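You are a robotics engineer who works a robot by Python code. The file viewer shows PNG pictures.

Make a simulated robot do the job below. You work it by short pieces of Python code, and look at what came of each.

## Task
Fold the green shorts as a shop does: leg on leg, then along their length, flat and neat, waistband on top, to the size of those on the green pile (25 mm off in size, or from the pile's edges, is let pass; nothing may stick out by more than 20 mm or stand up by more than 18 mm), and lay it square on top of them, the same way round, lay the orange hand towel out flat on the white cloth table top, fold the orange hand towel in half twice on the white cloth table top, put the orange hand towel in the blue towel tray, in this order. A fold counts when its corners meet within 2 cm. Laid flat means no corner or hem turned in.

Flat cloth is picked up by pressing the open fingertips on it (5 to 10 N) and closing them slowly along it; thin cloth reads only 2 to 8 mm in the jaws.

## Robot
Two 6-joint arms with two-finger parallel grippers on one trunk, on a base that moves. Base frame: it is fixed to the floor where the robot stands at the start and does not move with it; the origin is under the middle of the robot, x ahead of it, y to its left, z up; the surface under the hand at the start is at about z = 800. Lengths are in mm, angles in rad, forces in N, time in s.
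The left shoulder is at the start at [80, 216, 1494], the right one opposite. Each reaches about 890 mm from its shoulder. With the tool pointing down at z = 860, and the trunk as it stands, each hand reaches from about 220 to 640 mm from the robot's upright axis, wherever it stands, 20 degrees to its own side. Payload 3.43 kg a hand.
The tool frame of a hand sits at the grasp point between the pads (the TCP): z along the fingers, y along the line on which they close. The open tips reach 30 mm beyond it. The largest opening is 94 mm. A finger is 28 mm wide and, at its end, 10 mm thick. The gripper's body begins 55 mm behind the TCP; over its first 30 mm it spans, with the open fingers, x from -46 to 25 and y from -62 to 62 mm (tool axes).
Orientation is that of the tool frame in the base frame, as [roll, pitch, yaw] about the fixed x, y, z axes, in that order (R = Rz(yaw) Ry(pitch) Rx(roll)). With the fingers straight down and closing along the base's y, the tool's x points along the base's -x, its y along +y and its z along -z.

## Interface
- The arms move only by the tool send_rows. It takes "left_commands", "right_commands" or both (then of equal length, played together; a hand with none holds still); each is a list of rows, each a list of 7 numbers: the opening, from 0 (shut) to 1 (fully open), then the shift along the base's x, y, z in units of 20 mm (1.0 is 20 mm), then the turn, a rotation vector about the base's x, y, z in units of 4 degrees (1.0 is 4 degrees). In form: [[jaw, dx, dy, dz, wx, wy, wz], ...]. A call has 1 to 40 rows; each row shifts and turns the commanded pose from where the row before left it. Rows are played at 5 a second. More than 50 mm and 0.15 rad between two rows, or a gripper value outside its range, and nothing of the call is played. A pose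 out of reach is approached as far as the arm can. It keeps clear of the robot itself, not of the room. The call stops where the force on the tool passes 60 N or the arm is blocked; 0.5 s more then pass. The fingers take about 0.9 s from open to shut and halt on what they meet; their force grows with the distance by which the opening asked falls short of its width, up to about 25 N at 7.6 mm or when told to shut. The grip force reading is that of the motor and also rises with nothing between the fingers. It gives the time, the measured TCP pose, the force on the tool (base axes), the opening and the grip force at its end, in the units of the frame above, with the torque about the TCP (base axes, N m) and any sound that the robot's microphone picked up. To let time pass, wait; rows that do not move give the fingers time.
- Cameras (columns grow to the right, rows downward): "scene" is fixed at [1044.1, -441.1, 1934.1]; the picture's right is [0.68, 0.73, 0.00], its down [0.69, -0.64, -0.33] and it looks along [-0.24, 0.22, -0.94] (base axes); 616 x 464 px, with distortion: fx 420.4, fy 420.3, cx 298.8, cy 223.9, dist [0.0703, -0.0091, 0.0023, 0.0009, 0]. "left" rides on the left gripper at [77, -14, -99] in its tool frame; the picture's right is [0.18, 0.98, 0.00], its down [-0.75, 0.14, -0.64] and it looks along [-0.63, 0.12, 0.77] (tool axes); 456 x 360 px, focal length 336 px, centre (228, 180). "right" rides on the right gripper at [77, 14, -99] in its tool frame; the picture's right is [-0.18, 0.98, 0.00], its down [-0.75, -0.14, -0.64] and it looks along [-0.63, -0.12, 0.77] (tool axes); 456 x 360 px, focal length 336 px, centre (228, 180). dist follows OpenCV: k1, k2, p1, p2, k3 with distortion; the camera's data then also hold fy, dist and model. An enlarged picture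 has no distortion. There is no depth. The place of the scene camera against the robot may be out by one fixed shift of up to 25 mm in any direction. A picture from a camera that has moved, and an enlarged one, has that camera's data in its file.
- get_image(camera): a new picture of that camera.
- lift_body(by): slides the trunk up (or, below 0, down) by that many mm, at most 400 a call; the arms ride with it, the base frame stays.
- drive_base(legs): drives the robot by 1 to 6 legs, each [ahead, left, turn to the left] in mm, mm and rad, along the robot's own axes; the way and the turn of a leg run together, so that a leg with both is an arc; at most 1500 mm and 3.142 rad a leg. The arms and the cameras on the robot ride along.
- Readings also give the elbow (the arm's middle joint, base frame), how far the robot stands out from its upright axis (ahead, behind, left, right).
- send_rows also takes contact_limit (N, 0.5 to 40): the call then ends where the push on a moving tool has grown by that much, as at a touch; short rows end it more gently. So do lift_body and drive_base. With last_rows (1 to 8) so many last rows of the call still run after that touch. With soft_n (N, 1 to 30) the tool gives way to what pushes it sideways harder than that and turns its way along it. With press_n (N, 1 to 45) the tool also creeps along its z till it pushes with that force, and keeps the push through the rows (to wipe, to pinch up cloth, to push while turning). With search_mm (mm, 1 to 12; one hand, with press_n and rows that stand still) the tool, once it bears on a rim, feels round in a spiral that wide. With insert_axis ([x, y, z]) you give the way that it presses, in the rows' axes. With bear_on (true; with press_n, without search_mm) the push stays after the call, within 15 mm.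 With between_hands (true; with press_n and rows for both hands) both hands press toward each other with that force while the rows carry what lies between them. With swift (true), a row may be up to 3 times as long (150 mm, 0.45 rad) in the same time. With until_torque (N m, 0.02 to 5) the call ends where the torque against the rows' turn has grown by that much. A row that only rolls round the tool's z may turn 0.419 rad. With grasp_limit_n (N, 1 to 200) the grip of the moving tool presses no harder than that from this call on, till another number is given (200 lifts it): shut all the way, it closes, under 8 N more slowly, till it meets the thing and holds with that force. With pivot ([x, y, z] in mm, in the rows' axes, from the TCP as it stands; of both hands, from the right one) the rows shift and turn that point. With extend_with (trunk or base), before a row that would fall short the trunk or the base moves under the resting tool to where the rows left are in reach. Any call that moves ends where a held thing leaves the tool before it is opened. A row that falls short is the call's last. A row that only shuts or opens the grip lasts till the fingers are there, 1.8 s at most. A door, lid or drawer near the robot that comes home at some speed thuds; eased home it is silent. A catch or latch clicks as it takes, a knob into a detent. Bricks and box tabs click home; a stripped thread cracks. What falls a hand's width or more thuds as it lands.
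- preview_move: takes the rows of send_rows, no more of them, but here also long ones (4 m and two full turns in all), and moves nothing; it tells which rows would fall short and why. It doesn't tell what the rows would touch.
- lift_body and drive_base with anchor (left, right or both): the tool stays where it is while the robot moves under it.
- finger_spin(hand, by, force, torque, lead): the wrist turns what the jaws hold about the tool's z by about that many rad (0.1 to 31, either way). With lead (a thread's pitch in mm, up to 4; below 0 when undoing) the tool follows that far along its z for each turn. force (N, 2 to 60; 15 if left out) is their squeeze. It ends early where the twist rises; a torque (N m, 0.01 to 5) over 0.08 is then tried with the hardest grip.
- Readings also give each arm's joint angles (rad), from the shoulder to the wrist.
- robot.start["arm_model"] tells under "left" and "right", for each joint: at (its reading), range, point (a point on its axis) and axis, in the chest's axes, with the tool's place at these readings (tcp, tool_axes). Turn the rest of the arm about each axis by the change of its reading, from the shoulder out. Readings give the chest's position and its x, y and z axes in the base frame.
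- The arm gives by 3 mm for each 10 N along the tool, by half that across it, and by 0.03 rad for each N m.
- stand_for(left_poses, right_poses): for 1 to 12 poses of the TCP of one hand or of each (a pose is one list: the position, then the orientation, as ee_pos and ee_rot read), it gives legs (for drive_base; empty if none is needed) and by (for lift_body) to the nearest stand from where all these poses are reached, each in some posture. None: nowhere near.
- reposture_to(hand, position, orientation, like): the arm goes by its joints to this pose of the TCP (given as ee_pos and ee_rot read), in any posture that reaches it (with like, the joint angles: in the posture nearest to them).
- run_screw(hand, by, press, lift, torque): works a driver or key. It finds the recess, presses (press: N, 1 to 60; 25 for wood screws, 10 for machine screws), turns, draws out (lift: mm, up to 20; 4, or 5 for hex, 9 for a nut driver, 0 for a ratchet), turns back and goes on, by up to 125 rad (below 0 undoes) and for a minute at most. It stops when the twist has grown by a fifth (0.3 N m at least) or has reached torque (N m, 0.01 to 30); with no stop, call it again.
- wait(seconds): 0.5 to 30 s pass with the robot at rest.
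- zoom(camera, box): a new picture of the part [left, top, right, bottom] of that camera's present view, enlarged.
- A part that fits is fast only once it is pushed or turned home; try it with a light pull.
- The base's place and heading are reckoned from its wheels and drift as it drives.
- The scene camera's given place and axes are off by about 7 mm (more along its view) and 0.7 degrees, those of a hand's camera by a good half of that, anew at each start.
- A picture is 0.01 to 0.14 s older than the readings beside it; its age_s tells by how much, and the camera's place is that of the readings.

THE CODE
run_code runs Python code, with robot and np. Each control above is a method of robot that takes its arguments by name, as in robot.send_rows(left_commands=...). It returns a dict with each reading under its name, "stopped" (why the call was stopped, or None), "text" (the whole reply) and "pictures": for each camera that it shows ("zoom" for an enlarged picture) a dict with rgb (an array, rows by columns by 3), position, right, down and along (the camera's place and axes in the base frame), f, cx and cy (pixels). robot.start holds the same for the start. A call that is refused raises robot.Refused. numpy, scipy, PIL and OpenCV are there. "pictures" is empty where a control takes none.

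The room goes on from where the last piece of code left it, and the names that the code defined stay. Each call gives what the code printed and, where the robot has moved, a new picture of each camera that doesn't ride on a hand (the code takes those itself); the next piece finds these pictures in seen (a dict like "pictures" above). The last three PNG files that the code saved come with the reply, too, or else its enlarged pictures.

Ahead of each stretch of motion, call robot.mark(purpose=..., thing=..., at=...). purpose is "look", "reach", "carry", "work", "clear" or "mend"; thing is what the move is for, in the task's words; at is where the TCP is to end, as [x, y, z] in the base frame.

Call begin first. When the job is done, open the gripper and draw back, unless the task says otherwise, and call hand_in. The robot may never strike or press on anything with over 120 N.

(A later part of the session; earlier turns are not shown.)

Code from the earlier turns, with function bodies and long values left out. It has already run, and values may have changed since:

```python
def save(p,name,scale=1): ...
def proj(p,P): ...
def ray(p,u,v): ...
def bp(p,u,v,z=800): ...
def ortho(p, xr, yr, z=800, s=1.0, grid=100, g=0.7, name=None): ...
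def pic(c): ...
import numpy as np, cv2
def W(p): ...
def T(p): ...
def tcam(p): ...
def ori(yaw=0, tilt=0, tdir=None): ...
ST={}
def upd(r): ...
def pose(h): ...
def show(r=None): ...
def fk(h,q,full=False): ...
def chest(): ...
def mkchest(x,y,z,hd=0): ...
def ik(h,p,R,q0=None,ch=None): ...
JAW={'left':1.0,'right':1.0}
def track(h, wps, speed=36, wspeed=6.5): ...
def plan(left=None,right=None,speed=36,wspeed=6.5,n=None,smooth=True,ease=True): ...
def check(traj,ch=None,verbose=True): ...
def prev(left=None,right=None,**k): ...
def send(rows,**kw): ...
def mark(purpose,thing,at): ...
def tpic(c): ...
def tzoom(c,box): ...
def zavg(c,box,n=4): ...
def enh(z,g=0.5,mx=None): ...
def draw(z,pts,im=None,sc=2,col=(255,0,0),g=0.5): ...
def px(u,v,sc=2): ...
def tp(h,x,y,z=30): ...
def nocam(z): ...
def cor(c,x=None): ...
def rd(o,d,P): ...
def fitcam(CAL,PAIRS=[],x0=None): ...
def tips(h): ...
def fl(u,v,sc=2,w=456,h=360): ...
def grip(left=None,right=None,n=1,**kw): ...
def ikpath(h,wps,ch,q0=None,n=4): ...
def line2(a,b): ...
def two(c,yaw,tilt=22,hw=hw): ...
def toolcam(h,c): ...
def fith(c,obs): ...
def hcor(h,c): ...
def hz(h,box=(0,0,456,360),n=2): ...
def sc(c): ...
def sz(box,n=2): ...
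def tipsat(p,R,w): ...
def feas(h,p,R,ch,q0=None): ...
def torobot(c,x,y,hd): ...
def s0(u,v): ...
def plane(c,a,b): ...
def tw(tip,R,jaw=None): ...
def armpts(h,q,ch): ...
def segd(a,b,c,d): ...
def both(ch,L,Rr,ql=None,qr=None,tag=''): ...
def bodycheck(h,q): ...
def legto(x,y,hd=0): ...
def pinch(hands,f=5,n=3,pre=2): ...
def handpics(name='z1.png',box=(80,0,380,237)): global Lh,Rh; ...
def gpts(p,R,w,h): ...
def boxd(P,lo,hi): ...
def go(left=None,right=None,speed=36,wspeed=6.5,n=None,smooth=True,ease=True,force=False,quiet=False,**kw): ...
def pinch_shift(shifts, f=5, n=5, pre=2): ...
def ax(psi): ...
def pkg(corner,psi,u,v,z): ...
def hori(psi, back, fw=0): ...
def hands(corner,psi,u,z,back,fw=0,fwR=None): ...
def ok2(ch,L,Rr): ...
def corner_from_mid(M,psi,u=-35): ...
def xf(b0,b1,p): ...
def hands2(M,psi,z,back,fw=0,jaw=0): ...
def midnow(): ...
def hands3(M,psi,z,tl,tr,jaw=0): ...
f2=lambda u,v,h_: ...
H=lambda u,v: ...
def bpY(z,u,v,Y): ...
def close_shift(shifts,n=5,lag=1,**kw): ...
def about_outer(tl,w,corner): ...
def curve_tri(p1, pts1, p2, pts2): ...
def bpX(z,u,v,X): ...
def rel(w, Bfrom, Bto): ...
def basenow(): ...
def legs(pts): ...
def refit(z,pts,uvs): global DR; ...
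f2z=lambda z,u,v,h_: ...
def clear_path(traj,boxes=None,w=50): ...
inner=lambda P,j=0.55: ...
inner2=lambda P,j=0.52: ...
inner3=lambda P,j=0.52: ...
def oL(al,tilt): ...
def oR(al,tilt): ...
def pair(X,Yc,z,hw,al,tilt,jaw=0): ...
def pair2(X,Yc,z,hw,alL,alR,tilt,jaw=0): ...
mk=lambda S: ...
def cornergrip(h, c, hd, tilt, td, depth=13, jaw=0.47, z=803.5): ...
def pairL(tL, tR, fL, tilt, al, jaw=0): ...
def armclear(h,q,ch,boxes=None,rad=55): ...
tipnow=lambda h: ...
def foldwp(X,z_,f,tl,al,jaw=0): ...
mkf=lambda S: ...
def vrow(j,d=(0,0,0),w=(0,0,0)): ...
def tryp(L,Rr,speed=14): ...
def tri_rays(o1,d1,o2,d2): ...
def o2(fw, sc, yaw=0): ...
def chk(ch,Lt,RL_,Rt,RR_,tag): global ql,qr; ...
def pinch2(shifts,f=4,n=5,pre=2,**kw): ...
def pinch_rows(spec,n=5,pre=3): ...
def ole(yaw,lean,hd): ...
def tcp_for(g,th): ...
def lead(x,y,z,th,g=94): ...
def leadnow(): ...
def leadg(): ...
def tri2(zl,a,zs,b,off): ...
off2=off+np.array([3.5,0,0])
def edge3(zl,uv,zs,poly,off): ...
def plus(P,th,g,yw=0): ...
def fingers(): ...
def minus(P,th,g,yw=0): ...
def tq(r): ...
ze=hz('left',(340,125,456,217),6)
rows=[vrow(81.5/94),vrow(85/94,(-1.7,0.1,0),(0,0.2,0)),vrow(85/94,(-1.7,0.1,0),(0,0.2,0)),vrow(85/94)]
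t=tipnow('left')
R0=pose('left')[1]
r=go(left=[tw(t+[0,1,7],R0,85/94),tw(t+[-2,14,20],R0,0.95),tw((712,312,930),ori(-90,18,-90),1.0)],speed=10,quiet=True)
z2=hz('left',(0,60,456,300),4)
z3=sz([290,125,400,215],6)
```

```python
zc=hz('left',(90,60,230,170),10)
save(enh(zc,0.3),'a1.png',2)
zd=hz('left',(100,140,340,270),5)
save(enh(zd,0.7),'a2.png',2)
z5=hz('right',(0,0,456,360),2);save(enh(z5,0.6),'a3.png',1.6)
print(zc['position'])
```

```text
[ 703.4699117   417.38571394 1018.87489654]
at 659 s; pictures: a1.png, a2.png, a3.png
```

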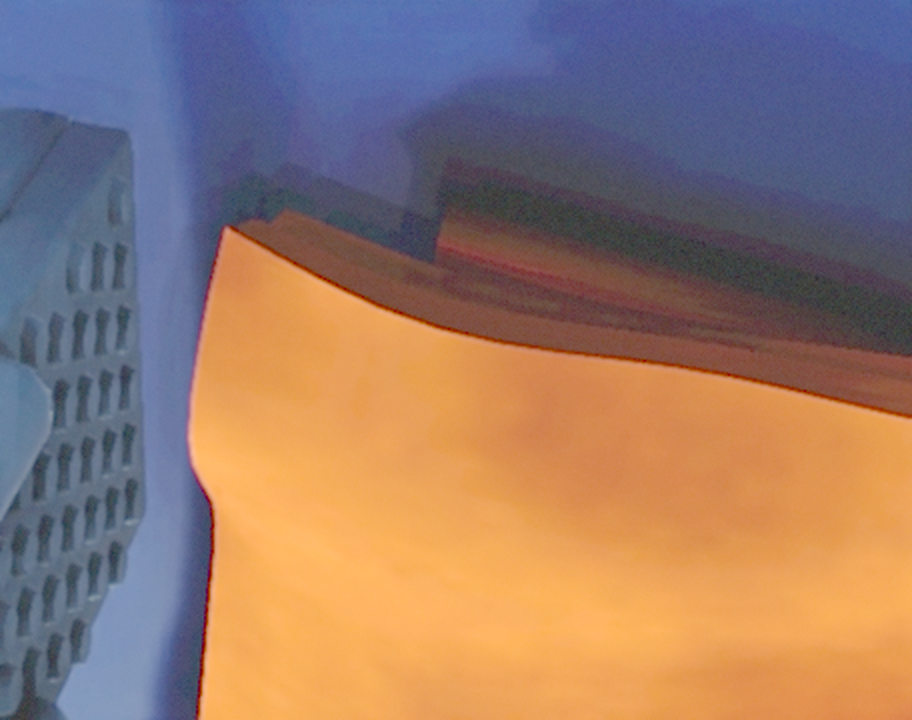

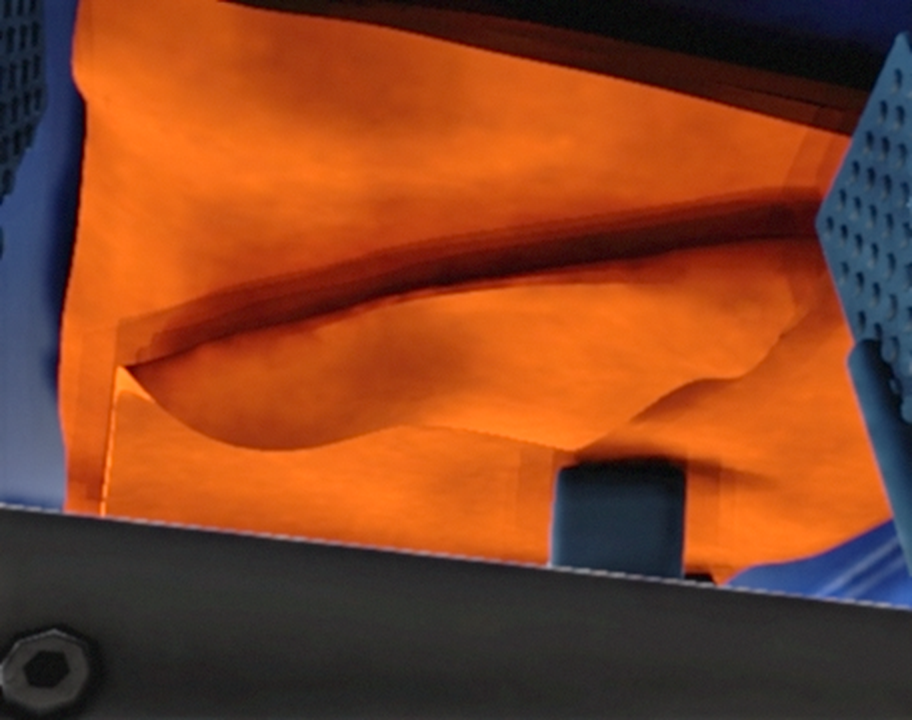

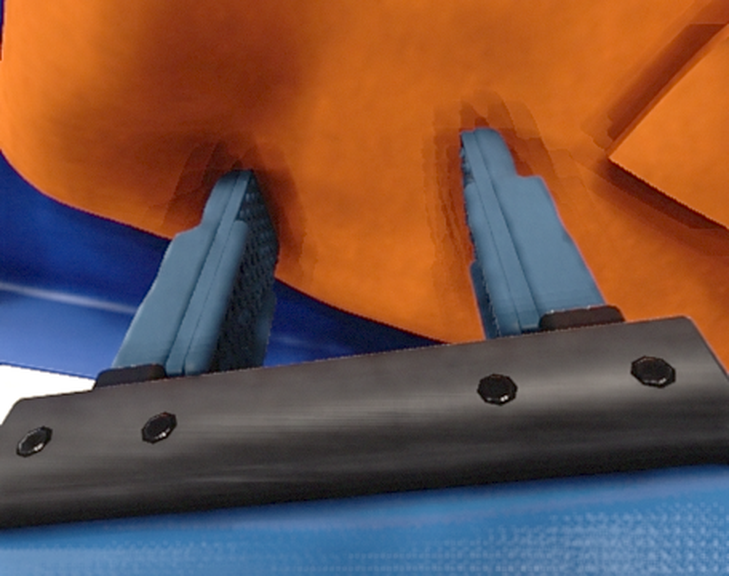

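```python
print('BL',[bp(zc,443/2,232/2,zz).round(1) for zz in (891.5,895)])
print('TL',[bp(zc,280/2,225/2,zz).round(1) for zz in (892,896)])
print('TR',[bp(zc,243/2,225/2,zz).round(1) for zz in (893,898,902)])
o1,d1=ray(zc,230/2,228/2); o2_,d2=ray(z3,574/1.6,102/1.6); print('TR tri',tri_rays(o1,d1,o2_+off2,d2))
o1,d1=ray(zd,572/2,448/2); o2_,d2=ray(z5,610/1.6,157/1.6); print('BR tri',tri_rays(o1,d1,o2_,d2))
for zz in (908,914,920): print(zz,'BRc right cam',bp(z5,610/1.6,157/1.6,zz).round(1),'left',bp(zd,572/2,448/2,zz).round(1),'hem',bp(z5,728/1.6,25/1.6,zz).round(1),'ledge',bp(z5,728/1.6,228/1.6,zz).round(1))
print('hem bend',bp(zd,122/2,368/2,908))
```

```text
BL [array([681.7, 289.4, 891.5]), array([682.3, 292.9, 895. ])]
TL [array([669. , 287.5, 892. ]), array([670.1, 291.6, 896. ])]
TR [array([666.4, 287.8, 893. ]), array([667.9, 292.9, 898. ]), array([669., 297., 902.])]
TR tri (array([667.4, 295.7, 901.5]), np.float64(0.9))
BR tri (array([755.3, 191.5, 912.2]), np.float64(0.4))
908 BRc right cam [757.2 194.1 908. ] left [757.1 182.7 908. ] hem [722.  201.6 908. ] ledge [769.1 239.3 908. ]
914 BRc right cam [754.7 190.4 914. ] left [754.2 195.4 914. ] hem [721.1 197.5 914. ] ledge [766.  233.4 914. ]
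920 BRc right cam [752.2 186.7 920. ] left [751.3 208.1 920. ] hem [720.3 193.5 920. ] ledge [763.  227.6 920. ]
hem bend [666.61144805 190.13759892 908.        ]
at 659 s; pictures: none, as the robot has not moved
```

```python
zs=sz([325,150,375,188],8); save(enh(zs,0.6),'a1.png',1.6)
zr=hz('right',(340,0,456,160),6); save(enh(zr,0.6),'a2.png',2)
zl=hz('left',(230,150,340,237),8); save(enh(zl,0.9),'a3.png',2)
print(zr['position'],zr['rgb'].shape)
```

```text
[ 704.48271517  116.26902828 1034.87709396] (360, 456, 3)
at 659 s; pictures: a1.png, a2.png, a3.png
```

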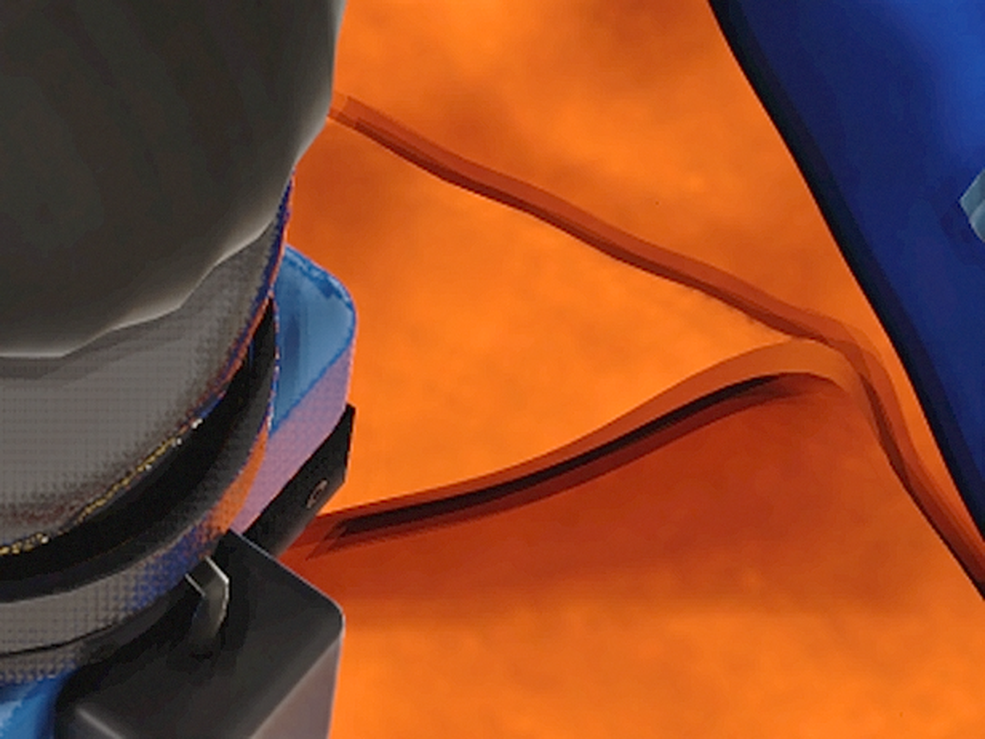

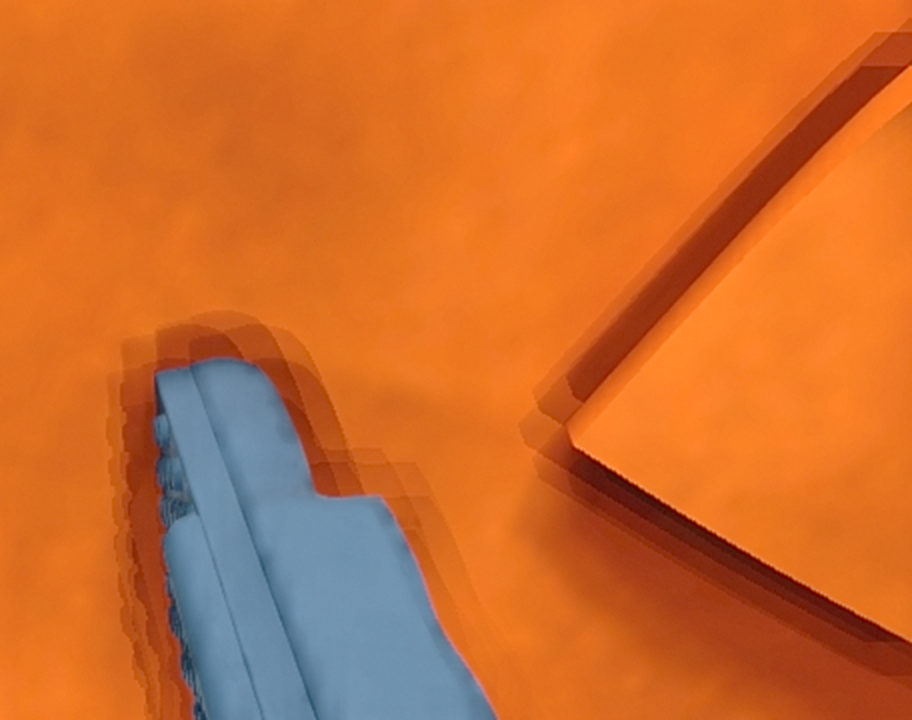

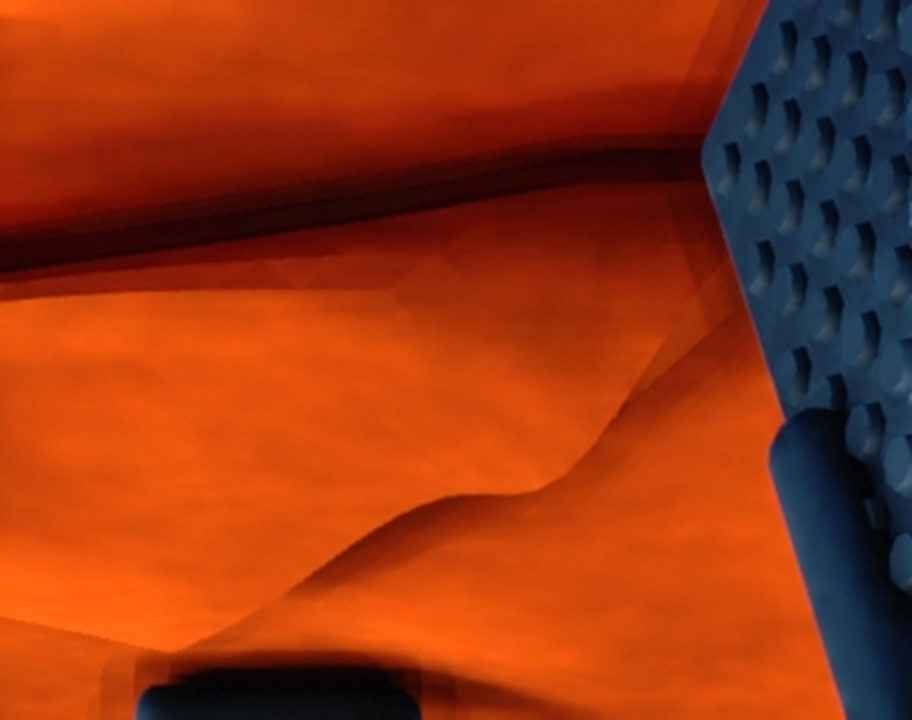

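```python
def edge3(zl,uv,zs,poly,off,zr=(895,950)):
    o,d=ray(zl,*uv); best=None
    P=np.array(poly,float)
    for zz in np.arange(*zr,0.25):
        p=o+d*(zz-o[2])/d[2]; q=proj(zs,p-off)
        ds=[]
        for a,b in zip(P[:-1],P[1:]):
            t=np.clip((q-a)@(b-a)/((b-a)@(b-a)),0,1); ds.append(np.linalg.norm(q-a-t*(b-a)))
        if best is None or min(ds)<best[0]: best=(min(ds),p)
    return best[1].round(1),round(best[0],1)
Ledge=np.array([(175,652),(300,583),(400,515),(455,496),(530,491),(580,460),(620,408),(665,340),(720,265)])/2
Sedge=np.array([(325,516),(400,500),(500,472),(600,428),(700,375),(780,341),(830,345)])/1.6
Redge=np.array([(575,445),(700,522),(800,580),(910,640)])/2
for uv in Ledge: print(uv*2,'scene',edge3(zl,uv,zs,Sedge,off2),'right',edge3(zl,uv,zr,Redge,np.zeros(3)))
for uv in Sedge: print('S',bp(zs,*uv,915)+off2)
```

```text
[175. 652.] scene (array([753.1, 201.9, 917.5]), np.float64(45.4)) right (array([755.5, 191.3, 912.5]), np.float64(0.9))
[300. 583.] scene (array([761.9, 209.9, 913.2]), np.float64(0.4)) right (array([760.8, 213.8, 915.2]), np.float64(0.2))
[400. 515.] scene (array([765.4, 226.6, 914.5]), np.float64(0.4)) right (array([764.4, 229.8, 916.2]), np.float64(0.3))
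[455. 496.] scene (array([766.8, 236. , 917.2]), np.float64(0.2)) right (array([767.8, 233.3, 915.8]), np.float64(13.4))
[530. 491.] scene (array([768.2, 248.1, 922.8]), np.float64(0.4)) right (array([772.8, 236.2, 916. ]), np.float64(36.8))
[580. 460.] scene (array([768.4, 257.4, 925. ]), np.float64(0.3)) right (array([775.7, 239.5, 914.5]), np.float64(45.6))
[620. 408.] scene (array([768.4, 264.9, 925. ]), np.float64(0.0)) right (array([777.9, 242.6, 911.2]), np.float64(46.7))
[665. 340.] scene (array([768.9, 271.7, 923.5]), np.float64(0.7)) right (array([780. , 246.8, 907.2]), np.float64(45.9))
[720. 265.] scene (array([770.6, 277.1, 920.8]), np.float64(2.2)) right (array([782.9, 251.4, 902.8]), np.float64(46.5))
S [761.92987763 205.37762818 915.        ]
S [764.06675456 215.61572755 915.        ]
S [766.03634874 229.73990449 915.        ]
S [765.8857777  244.99507437 915.        ]
S [764.53579156 260.93323926 915.        ]
S [764.57275391 273.14685953 915.        ]
S [767.96484311 279.01898985 915.        ]
at 659 s; pictures: none, as the robot has not moved
```

```python
from scipy.spatial.transform import Rotation as Rot
pR,RR0=pose('right')[:2]; tR=tipnow('right')
ld=np.array([0.42,-0.91,0]); ld/=np.linalg.norm(ld)
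piv=tR+ld*(55.7/2+7)
ax=np.cross([0,0,1],ld)
def leanR(a,dz=0):
    Q=Rot.from_rotvec(ax*np.radians(a)).as_matrix()
    return (piv+Q@(pR-piv)+[0,0,dz],Q@RR0,JAW['right'])
print(leanR(20)[0],leanR(20)[1][:,2])
def under(x,y,z,th=-30,g=94): return plus((x,y,z),th,g,0)
Lw=[under(790,300,950,-18),under(786,262,935,-28),under(782,252,914)]
for w in Lw+[under(757,252,914),under(700,285,935)]:
    print(w[0].round(), end=' ')
    both(chest(),w[:2],leanR(20)[:2],ST['left_joint angles'],ST['right_joint angles'],'x')
```

```text
[787.8907188  123.52958989 946.81273076] [-0.09277684  0.31318875 -0.94514828]
[755. 300. 993.] x L 39 [-0.18  0.65  1.12  0.07 -2.01 -1.37] R 0 [-0.16  0.56  1.2   0.34 -1.79 -0.19] gap 172 elbow z 1138 1117
[759. 262. 984.] x L 20 [-0.24  0.92  0.57  0.12 -2.01 -1.32] R 0 [-0.16  0.56  1.2   0.34 -1.79 -0.19] gap 138 elbow z 1214 1117
[756. 252. 963.] x L 7 [-0.25  0.87  0.61  0.14 -2.01 -1.3 ] R 0 [-0.16  0.56  1.2   0.34 -1.79 -0.19] gap 130 elbow z 1199 1117
[731. 252. 963.] x L 25 [-0.26  0.87  0.58  0.14 -2.01 -1.29] R 0 [-0.16  0.56  1.2   0.34 -1.79 -0.19] gap 128 elbow z 1198 1117
[674. 285. 984.] x L 92 [-0.22  0.45  1.32  0.18 -2.01 -1.27] R 0 [-0.16  0.56  1.2   0.34 -1.79 -0.19] gap 164 elbow z 1093 1117
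at 659 s; pictures: none, as the robot has not moved
```

```python
def leadR(x,y,z,th=25,yw=12,g=94):
    R=ori(yw,th,yw+90); u=R[:,1] if R[1,1]>0 else -R[:,1]
    return tw(np.array([x,y,z],float)+u*g/2,R,g/94)
def leadRnow():
    R=pose('right')[1]; u=R[:,1] if R[1,1]>0 else -R[:,1]
    return (tipnow('right')-u*JAW['right']*47).round(1)
Lo=tw((690,435,985),ori(-90,22,-90),1.0)
Rw=[tw(tR+[-2,0,16],RR0,0.6),leadR(745,140,930,18,18,80),leadR(716,168,916),leadR(714,176,911.5)]
Rs=[leadR(711,196,911.5),leadR(708,215,920,25,16),leadR(700,245,930,22,22),leadR(688,268,928,18,26)]
ql,qr=ST['left_joint angles'],ST['right_joint angles']
for w in Rw[1:]+Rs: ql,qr=both(chest(),Lo[:2],w[:2],ql,qr,str(w[0].round()))
```

```text
[736. 167. 971.] L 35 [ 0.29  0.24  1.84  0.46 -2.01 -1.62] R 0 [-0.27  0.46  1.46  0.33 -1.91  0.07] gap 278 elbow z 1060 1094
[710. 197. 963.] L 35 [ 0.29  0.24  1.84  0.46 -2.01 -1.62] R 0 [-0.3   0.37  1.53  0.45 -1.83  0.23] gap 247 elbow z 1060 1080
[708. 205. 959.] L 35 [ 0.29  0.24  1.84  0.46 -2.01 -1.62] R 0 [-0.32  0.37  1.52  0.45 -1.81  0.24] gap 240 elbow z 1060 1080
[705. 225. 959.] L 35 [ 0.29  0.24  1.84  0.46 -2.01 -1.62] R 0 [-0.36  0.38  1.5   0.44 -1.79  0.27] gap 220 elbow z 1060 1081
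[700. 244. 967.] L 35 [ 0.29  0.24  1.84  0.46 -2.01 -1.62] R 0 [-0.4   0.41  1.48  0.45 -1.82  0.25] gap 200 elbow z 1060 1086
[688. 275. 975.] L 35 [ 0.29  0.24  1.84  0.46 -2.01 -1.62] R 0 [-0.48  0.45  1.46  0.4  -1.85  0.22] gap 169 elbow z 1060 1094
[672. 300. 971.] L 35 [ 0.29  0.24  1.84  0.46 -2.01 -1.62] R 0 [-0.56  0.47  1.43  0.33 -1.85  0.21] gap 146 elbow z 1060 1097
at 659 s; pictures: none, as the robot has not moved
```

```python
Ro=ori(-90,20,-50)
Lo=tw((705,425,975),Ro,1.0)
both(chest(),Lo[:2],Rs[-1][:2],ST['left_joint angles'],ST['right_joint angles'],'end')
mark('mend','orange hand towel',Rw[-1][0])
r=go(left=[tw((712,330,958),ori(-90,18,-80),1.0),tw((708,380,972),ori(-90,19,-60),1.0),Lo],right=Rw,speed=18)
print(leadRnow())
z5=hz('right',(0,0,456,360),3);save(enh(z5,0.7),'a1.png',2)
z3=sz([290,125,400,215],4); save(enh(z3,0.6),'a2.png',1.6)
```

```text
end L 0 [ 0.22  0.19  1.95  0.33 -1.96 -1.64] R 0 [-0.56  0.47  1.43  0.33 -1.85  0.21] gap 139 elbow z 1055 1097
left [ 698.3  435.2 1002.2] z [ 0.22 -0.26 -0.94] yaw -88.7 w 92.0 gf 0.0 F [0.9 0.5 0.3] q [0.223, 0.195, 0.0, 1.953, 0.337, -1.965, -1.646]
right [708.2 206.1 958.2] z [-0.08  0.41 -0.91] yaw 11.8 w 93.6 gf 0.3 F [ 1.4 -1.2  1.2] q [-0.323, 0.372, 0.0, 1.524, 0.445, -1.81, 0.248]
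base [192. 187.] 0.3 chest z 1403.3 t 660.9
[714.5 176.8 911.2]
at 661 s; pictures: scene, a1.png, a2.png
```

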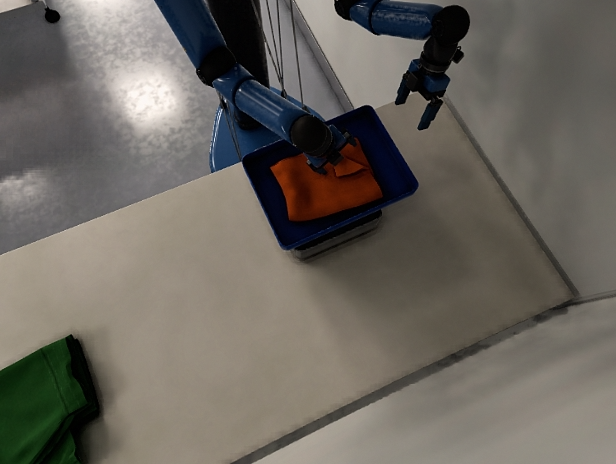

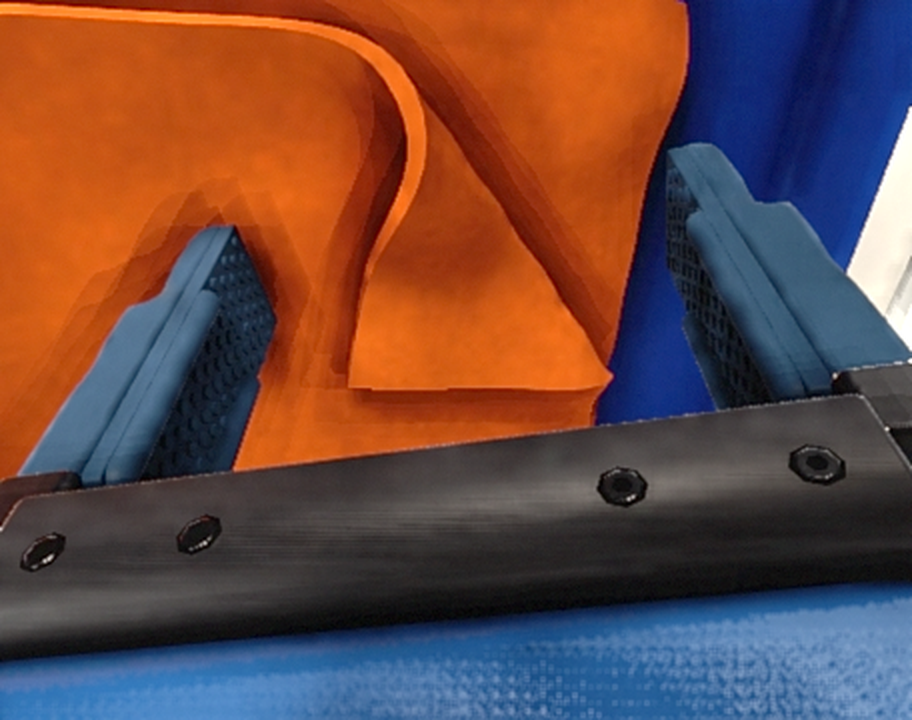

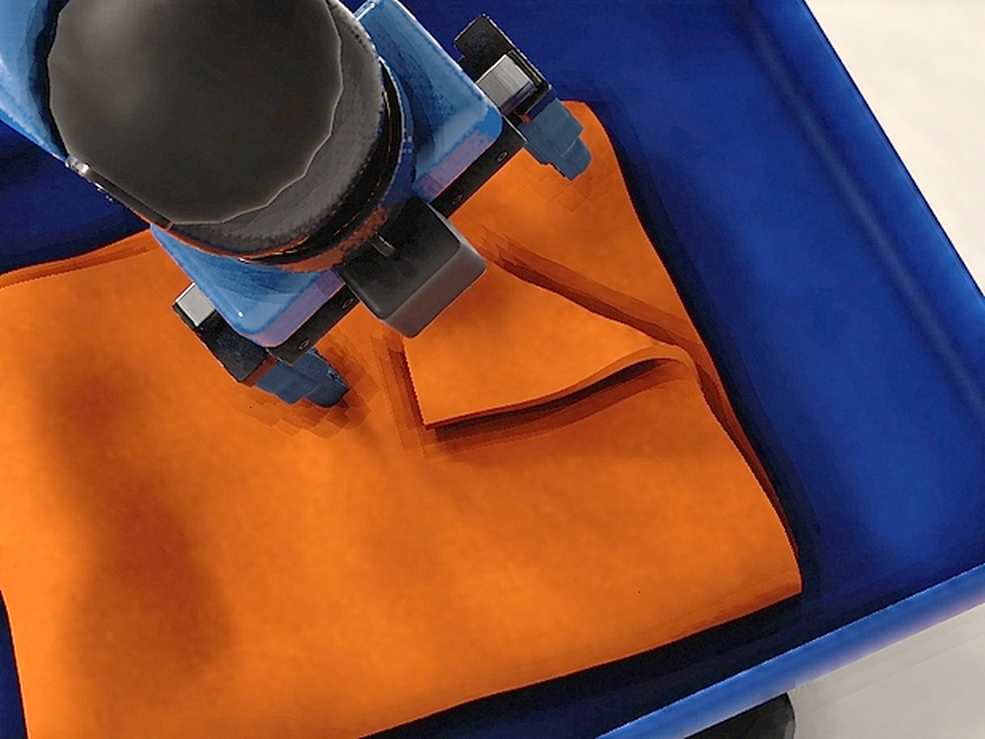

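```python
for uv in [(425,130),(412,195),(372,268),(350,385)]:
    print(uv,[bp(z5,uv[0]/2,uv[1]/2,zz).round(1) for zz in (912,918,924)])
print('finger',bp(z5,235/2,225/2,911.2),bp(z5,275/2,320/2,911.2))
mark('mend','orange hand towel',(685,255,960))
r=go(right=[leadR(706,190,911.5,26,8),leadR(703,212,912,26,8)],speed=5,quiet=True)
print(leadRnow())
z5=hz('right',(0,0,456,360),3);save(enh(z5,0.7),'a1.png',2)
```

```text
(425, 130) [array([687.9, 219.1, 912. ]), array([686. , 216.6, 918. ]), array([684.1, 214.2, 924. ])]
(412, 195) [array([702.7, 215.3, 912. ]), array([700.2, 213. , 918. ]), array([697.7, 210.8, 924. ])]
(372, 268) [array([719.7, 204. , 912. ]), array([716.5, 202.2, 918. ]), array([713.3, 200.4, 924. ])]
(350, 385) [array([753.3, 195.2, 912. ]), array([748.7, 193.8, 918. ]), array([744.1, 192.4, 924. ])]
finger [703.17706847 174.02965903 911.2       ] [728.82208084 178.8149229  911.2       ]
[702.8 211.6 912. ]
at 663 s; pictures: scene, a1.png
```

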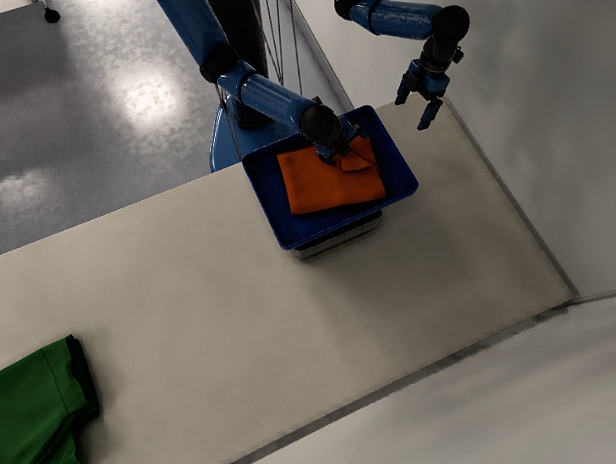

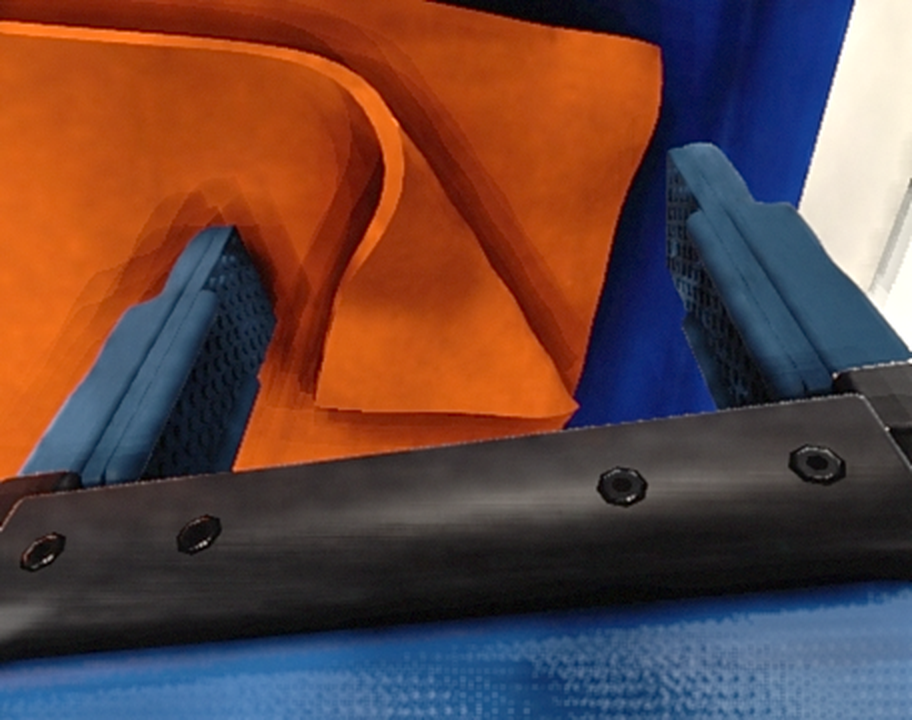

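```python
r=go(right=[leadR(702,212,915.5,26,8),leadR(699,225,914.5,26,8),leadR(697,244,914.5,26,8)],speed=5,quiet=True)
print(leadRnow(),r['right_ft_force'])
z5=hz('right',(0,0,456,360),3);save(enh(z5,0.7),'a1.png',2)
z6=hz('left',(0,0,456,360),3);save(enh(z6,0.7),'a2.png',2)
```

```text
[697.8 243.6 914.5] [0.1, 0.1, 0.3]
at 665 s; pictures: scene, a1.png, a2.png
```

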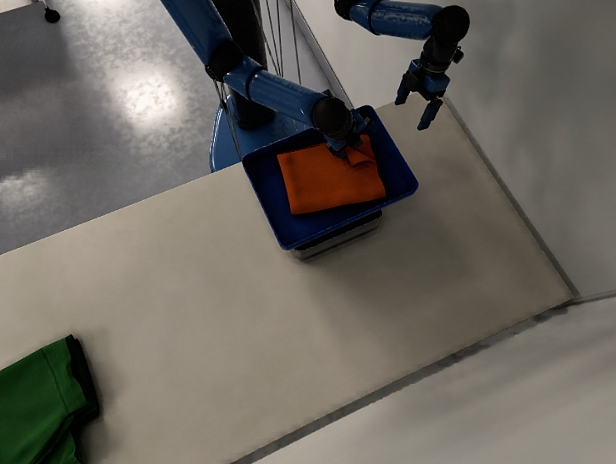

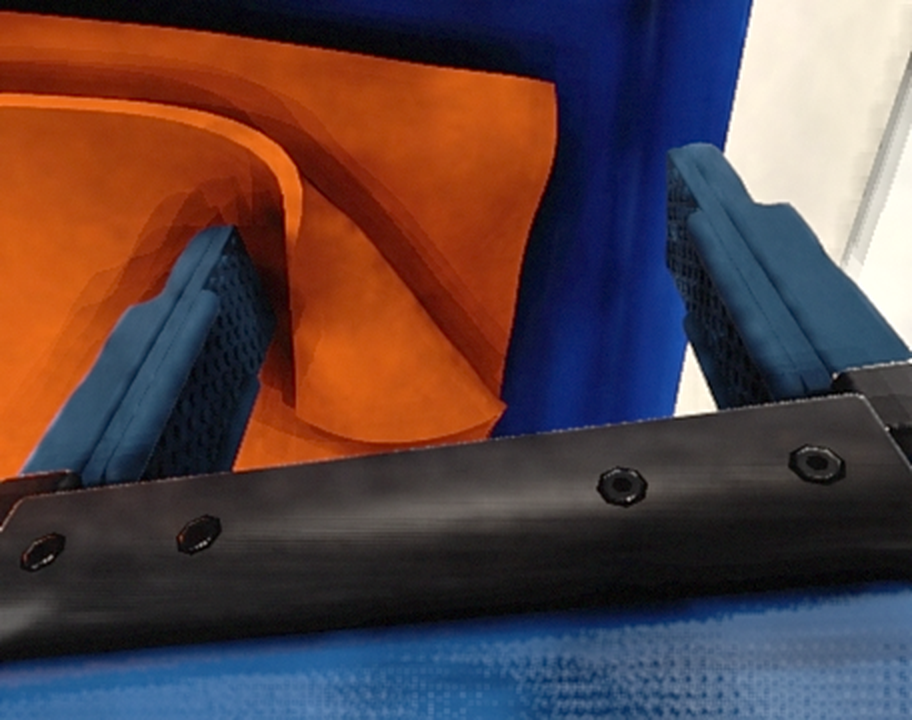

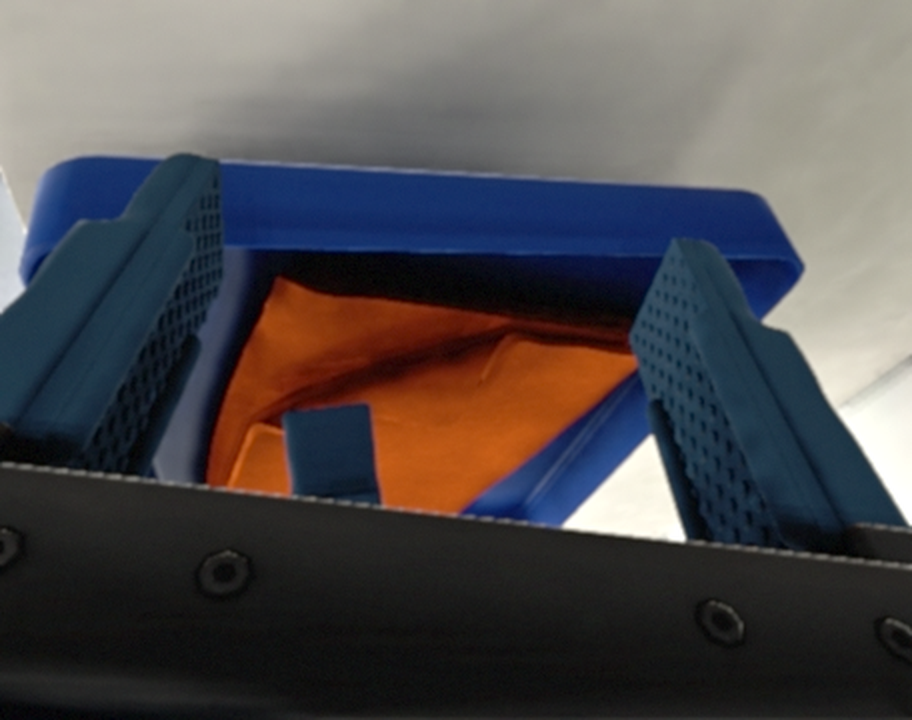

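```python
r=go(right=[leadR(697,256,917,26,10,88),leadR(696,274,923,25,14,80)],speed=6,quiet=True)
print(leadRnow(),r['right_ft_force'])
z5=hz('right',(0,0,456,360),3);save(enh(z5,0.7),'a1.png',2)
z3=sz([300,120,400,205],4); save(enh(z3,0.6),'a2.png',1.6)
```

```text
[697.1 273.6 923.5] [0.2, 0.6, -0.7]
at 667 s; pictures: scene, a1.png, a2.png
```

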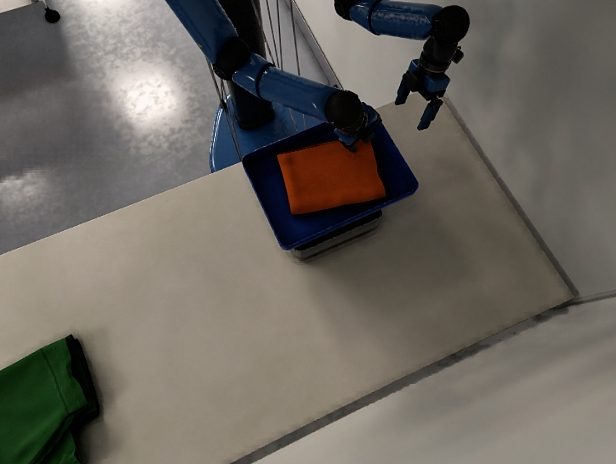

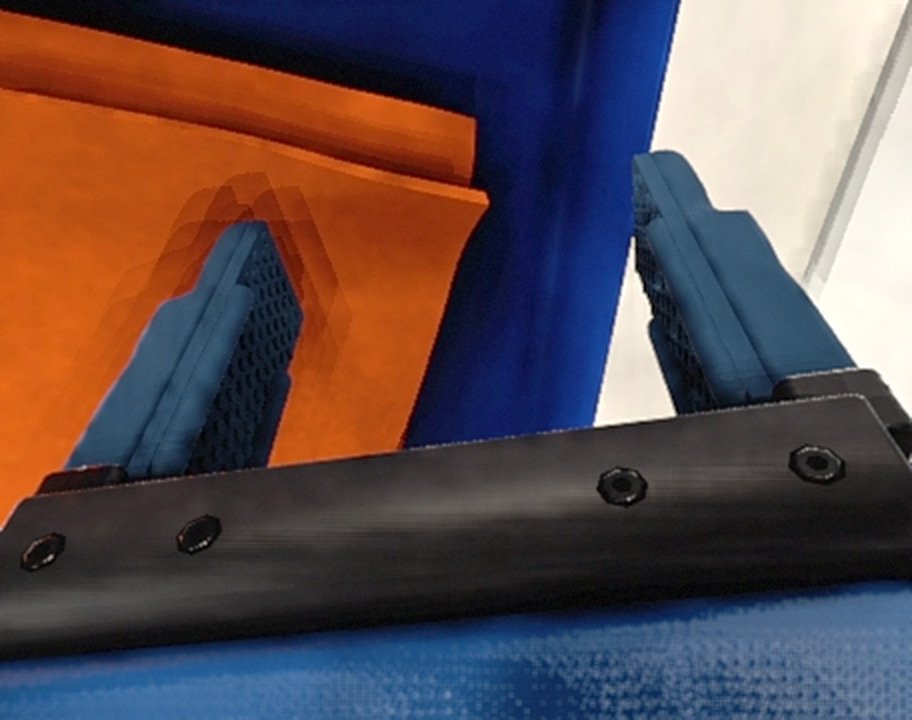

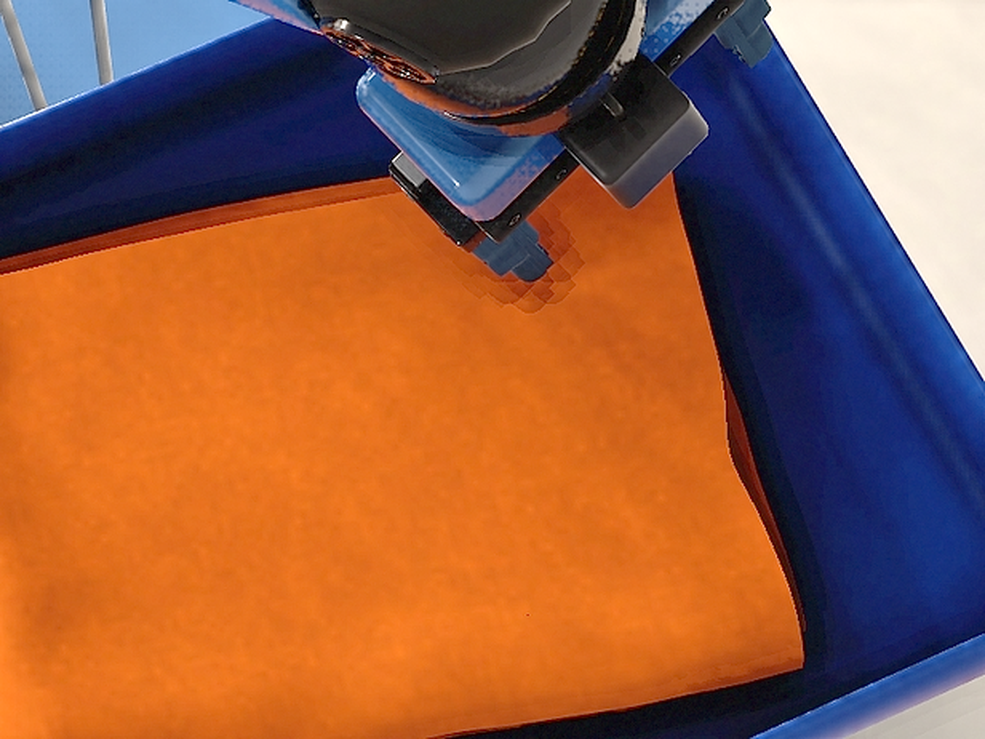

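```python
zr=hz('right',(190,30,290,130),8);save(enh(zr,0.5),'a1.png',2)
zl=hz('left',(105,115,205,194),12);save(enh(zl,0.35),'a2.png',2)
zl2=hz('left',(100,100,340,260),6);save(enh(zl2,0.5),'a3.png',2)
print(zr['position'],zl['position'])
```

```text
[ 625.30012461  250.53721093 1065.98012795] [ 673.62120113  527.59511107 1068.34886238]
at 667 s; pictures: a1.png, a2.png, a3.png
```

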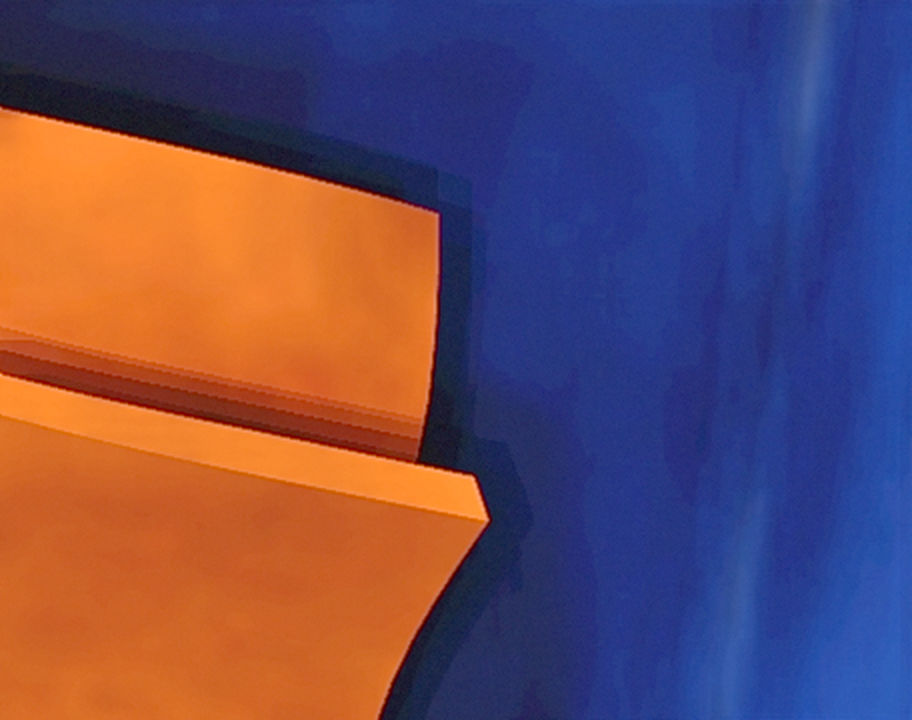

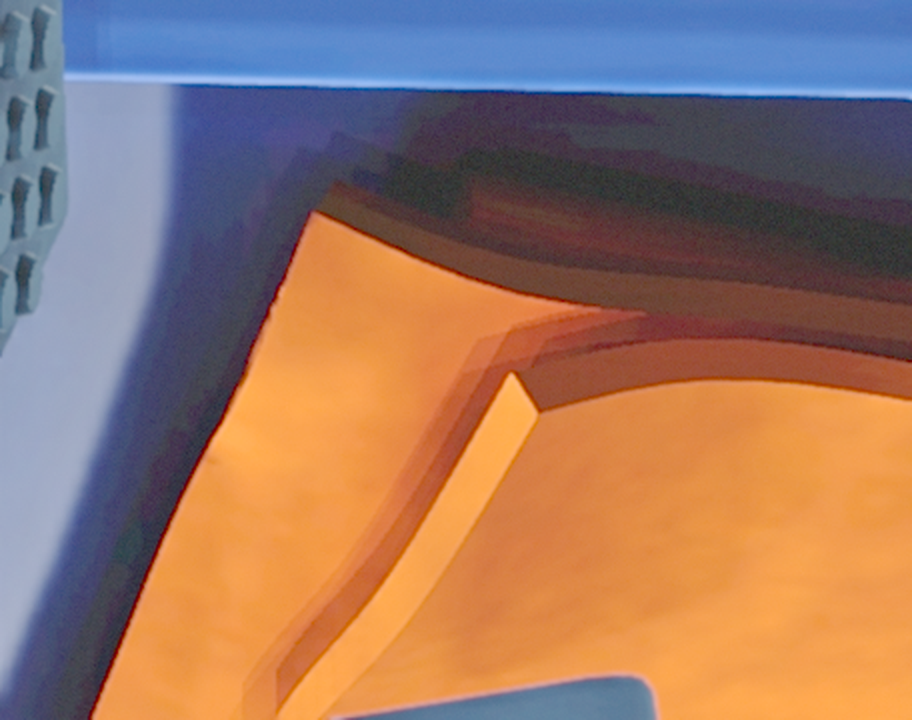

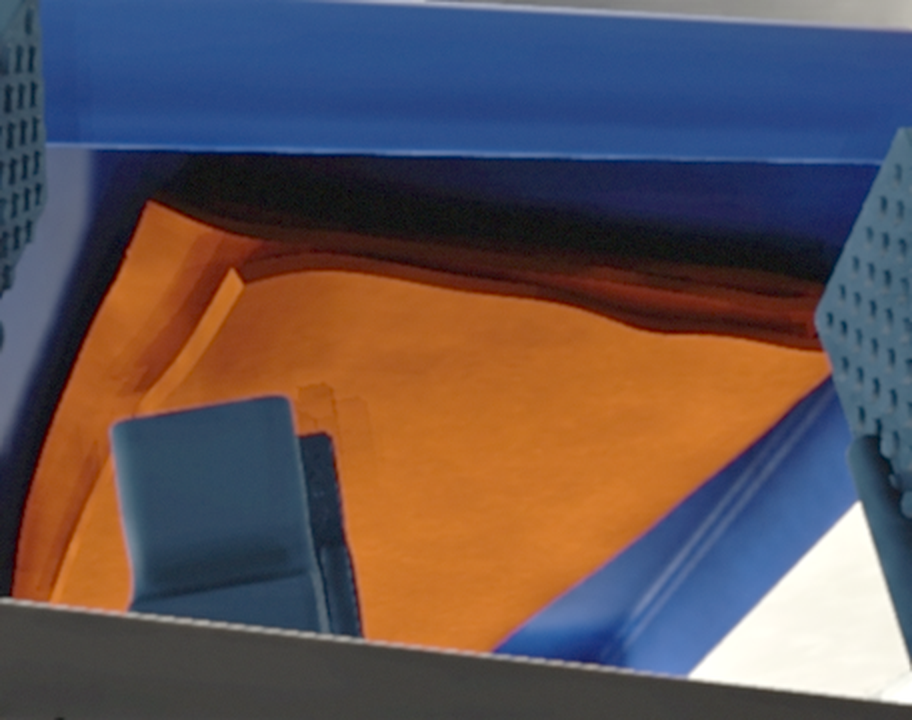

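```python
def tri(za,a,zb,b,s=2):
    o1,d1=ray(za,a[0]/s,a[1]/s); o2_,d2=ray(zb,b[0]/s,b[1]/s); return tri_rays(o1,d1,o2_,d2)
print('TR top',tri(zr,(439,213),zl,(316,212)))
print('BR low',tri(zr,(474,476),zl,(512,372)),'BR top',tri(zr,(489,521),zl,(539,412)))
print('TR mid',[bp(zl,325/2,197/2,zz).round(1) for zz in (897,899,901)])
print('BL',[bp(zl,470/2,195/2,zz).round(1) for zz in (891.5,894)])
```

```text
TR top (array([674.3, 333.4, 901.1]), np.float64(3.5))
BR low (array([689.2, 330.4, 915.1]), np.float64(3.3)) BR top (array([691.1, 329.9, 918.8]), np.float64(3.2))
TR mid [array([676.8, 329.8, 897. ]), array([676.8, 332.1, 899. ]), array([676.7, 334.4, 901. ])]
BL [array([688.9, 323.8, 891.5]), array([688.7, 326.6, 894. ])]
at 667 s; pictures: none, as the robot has not moved
```

```python
zl0=zl; zr0=zr
r=robot.wait(seconds=30); upd(r)
zr=hz('right',(190,30,290,130),8);save(enh(zr,0.5),'a1.png',2)
zl=hz('left',(105,115,205,194),12);save(enh(zl,0.35),'a2.png',2)
zl2=hz('left',(130,125,250,220),12);save(enh(zl2,0.35),'a3.png',2)
```

```text
at 697 s; pictures: scene, a1.png, a2.png, a3.png
```

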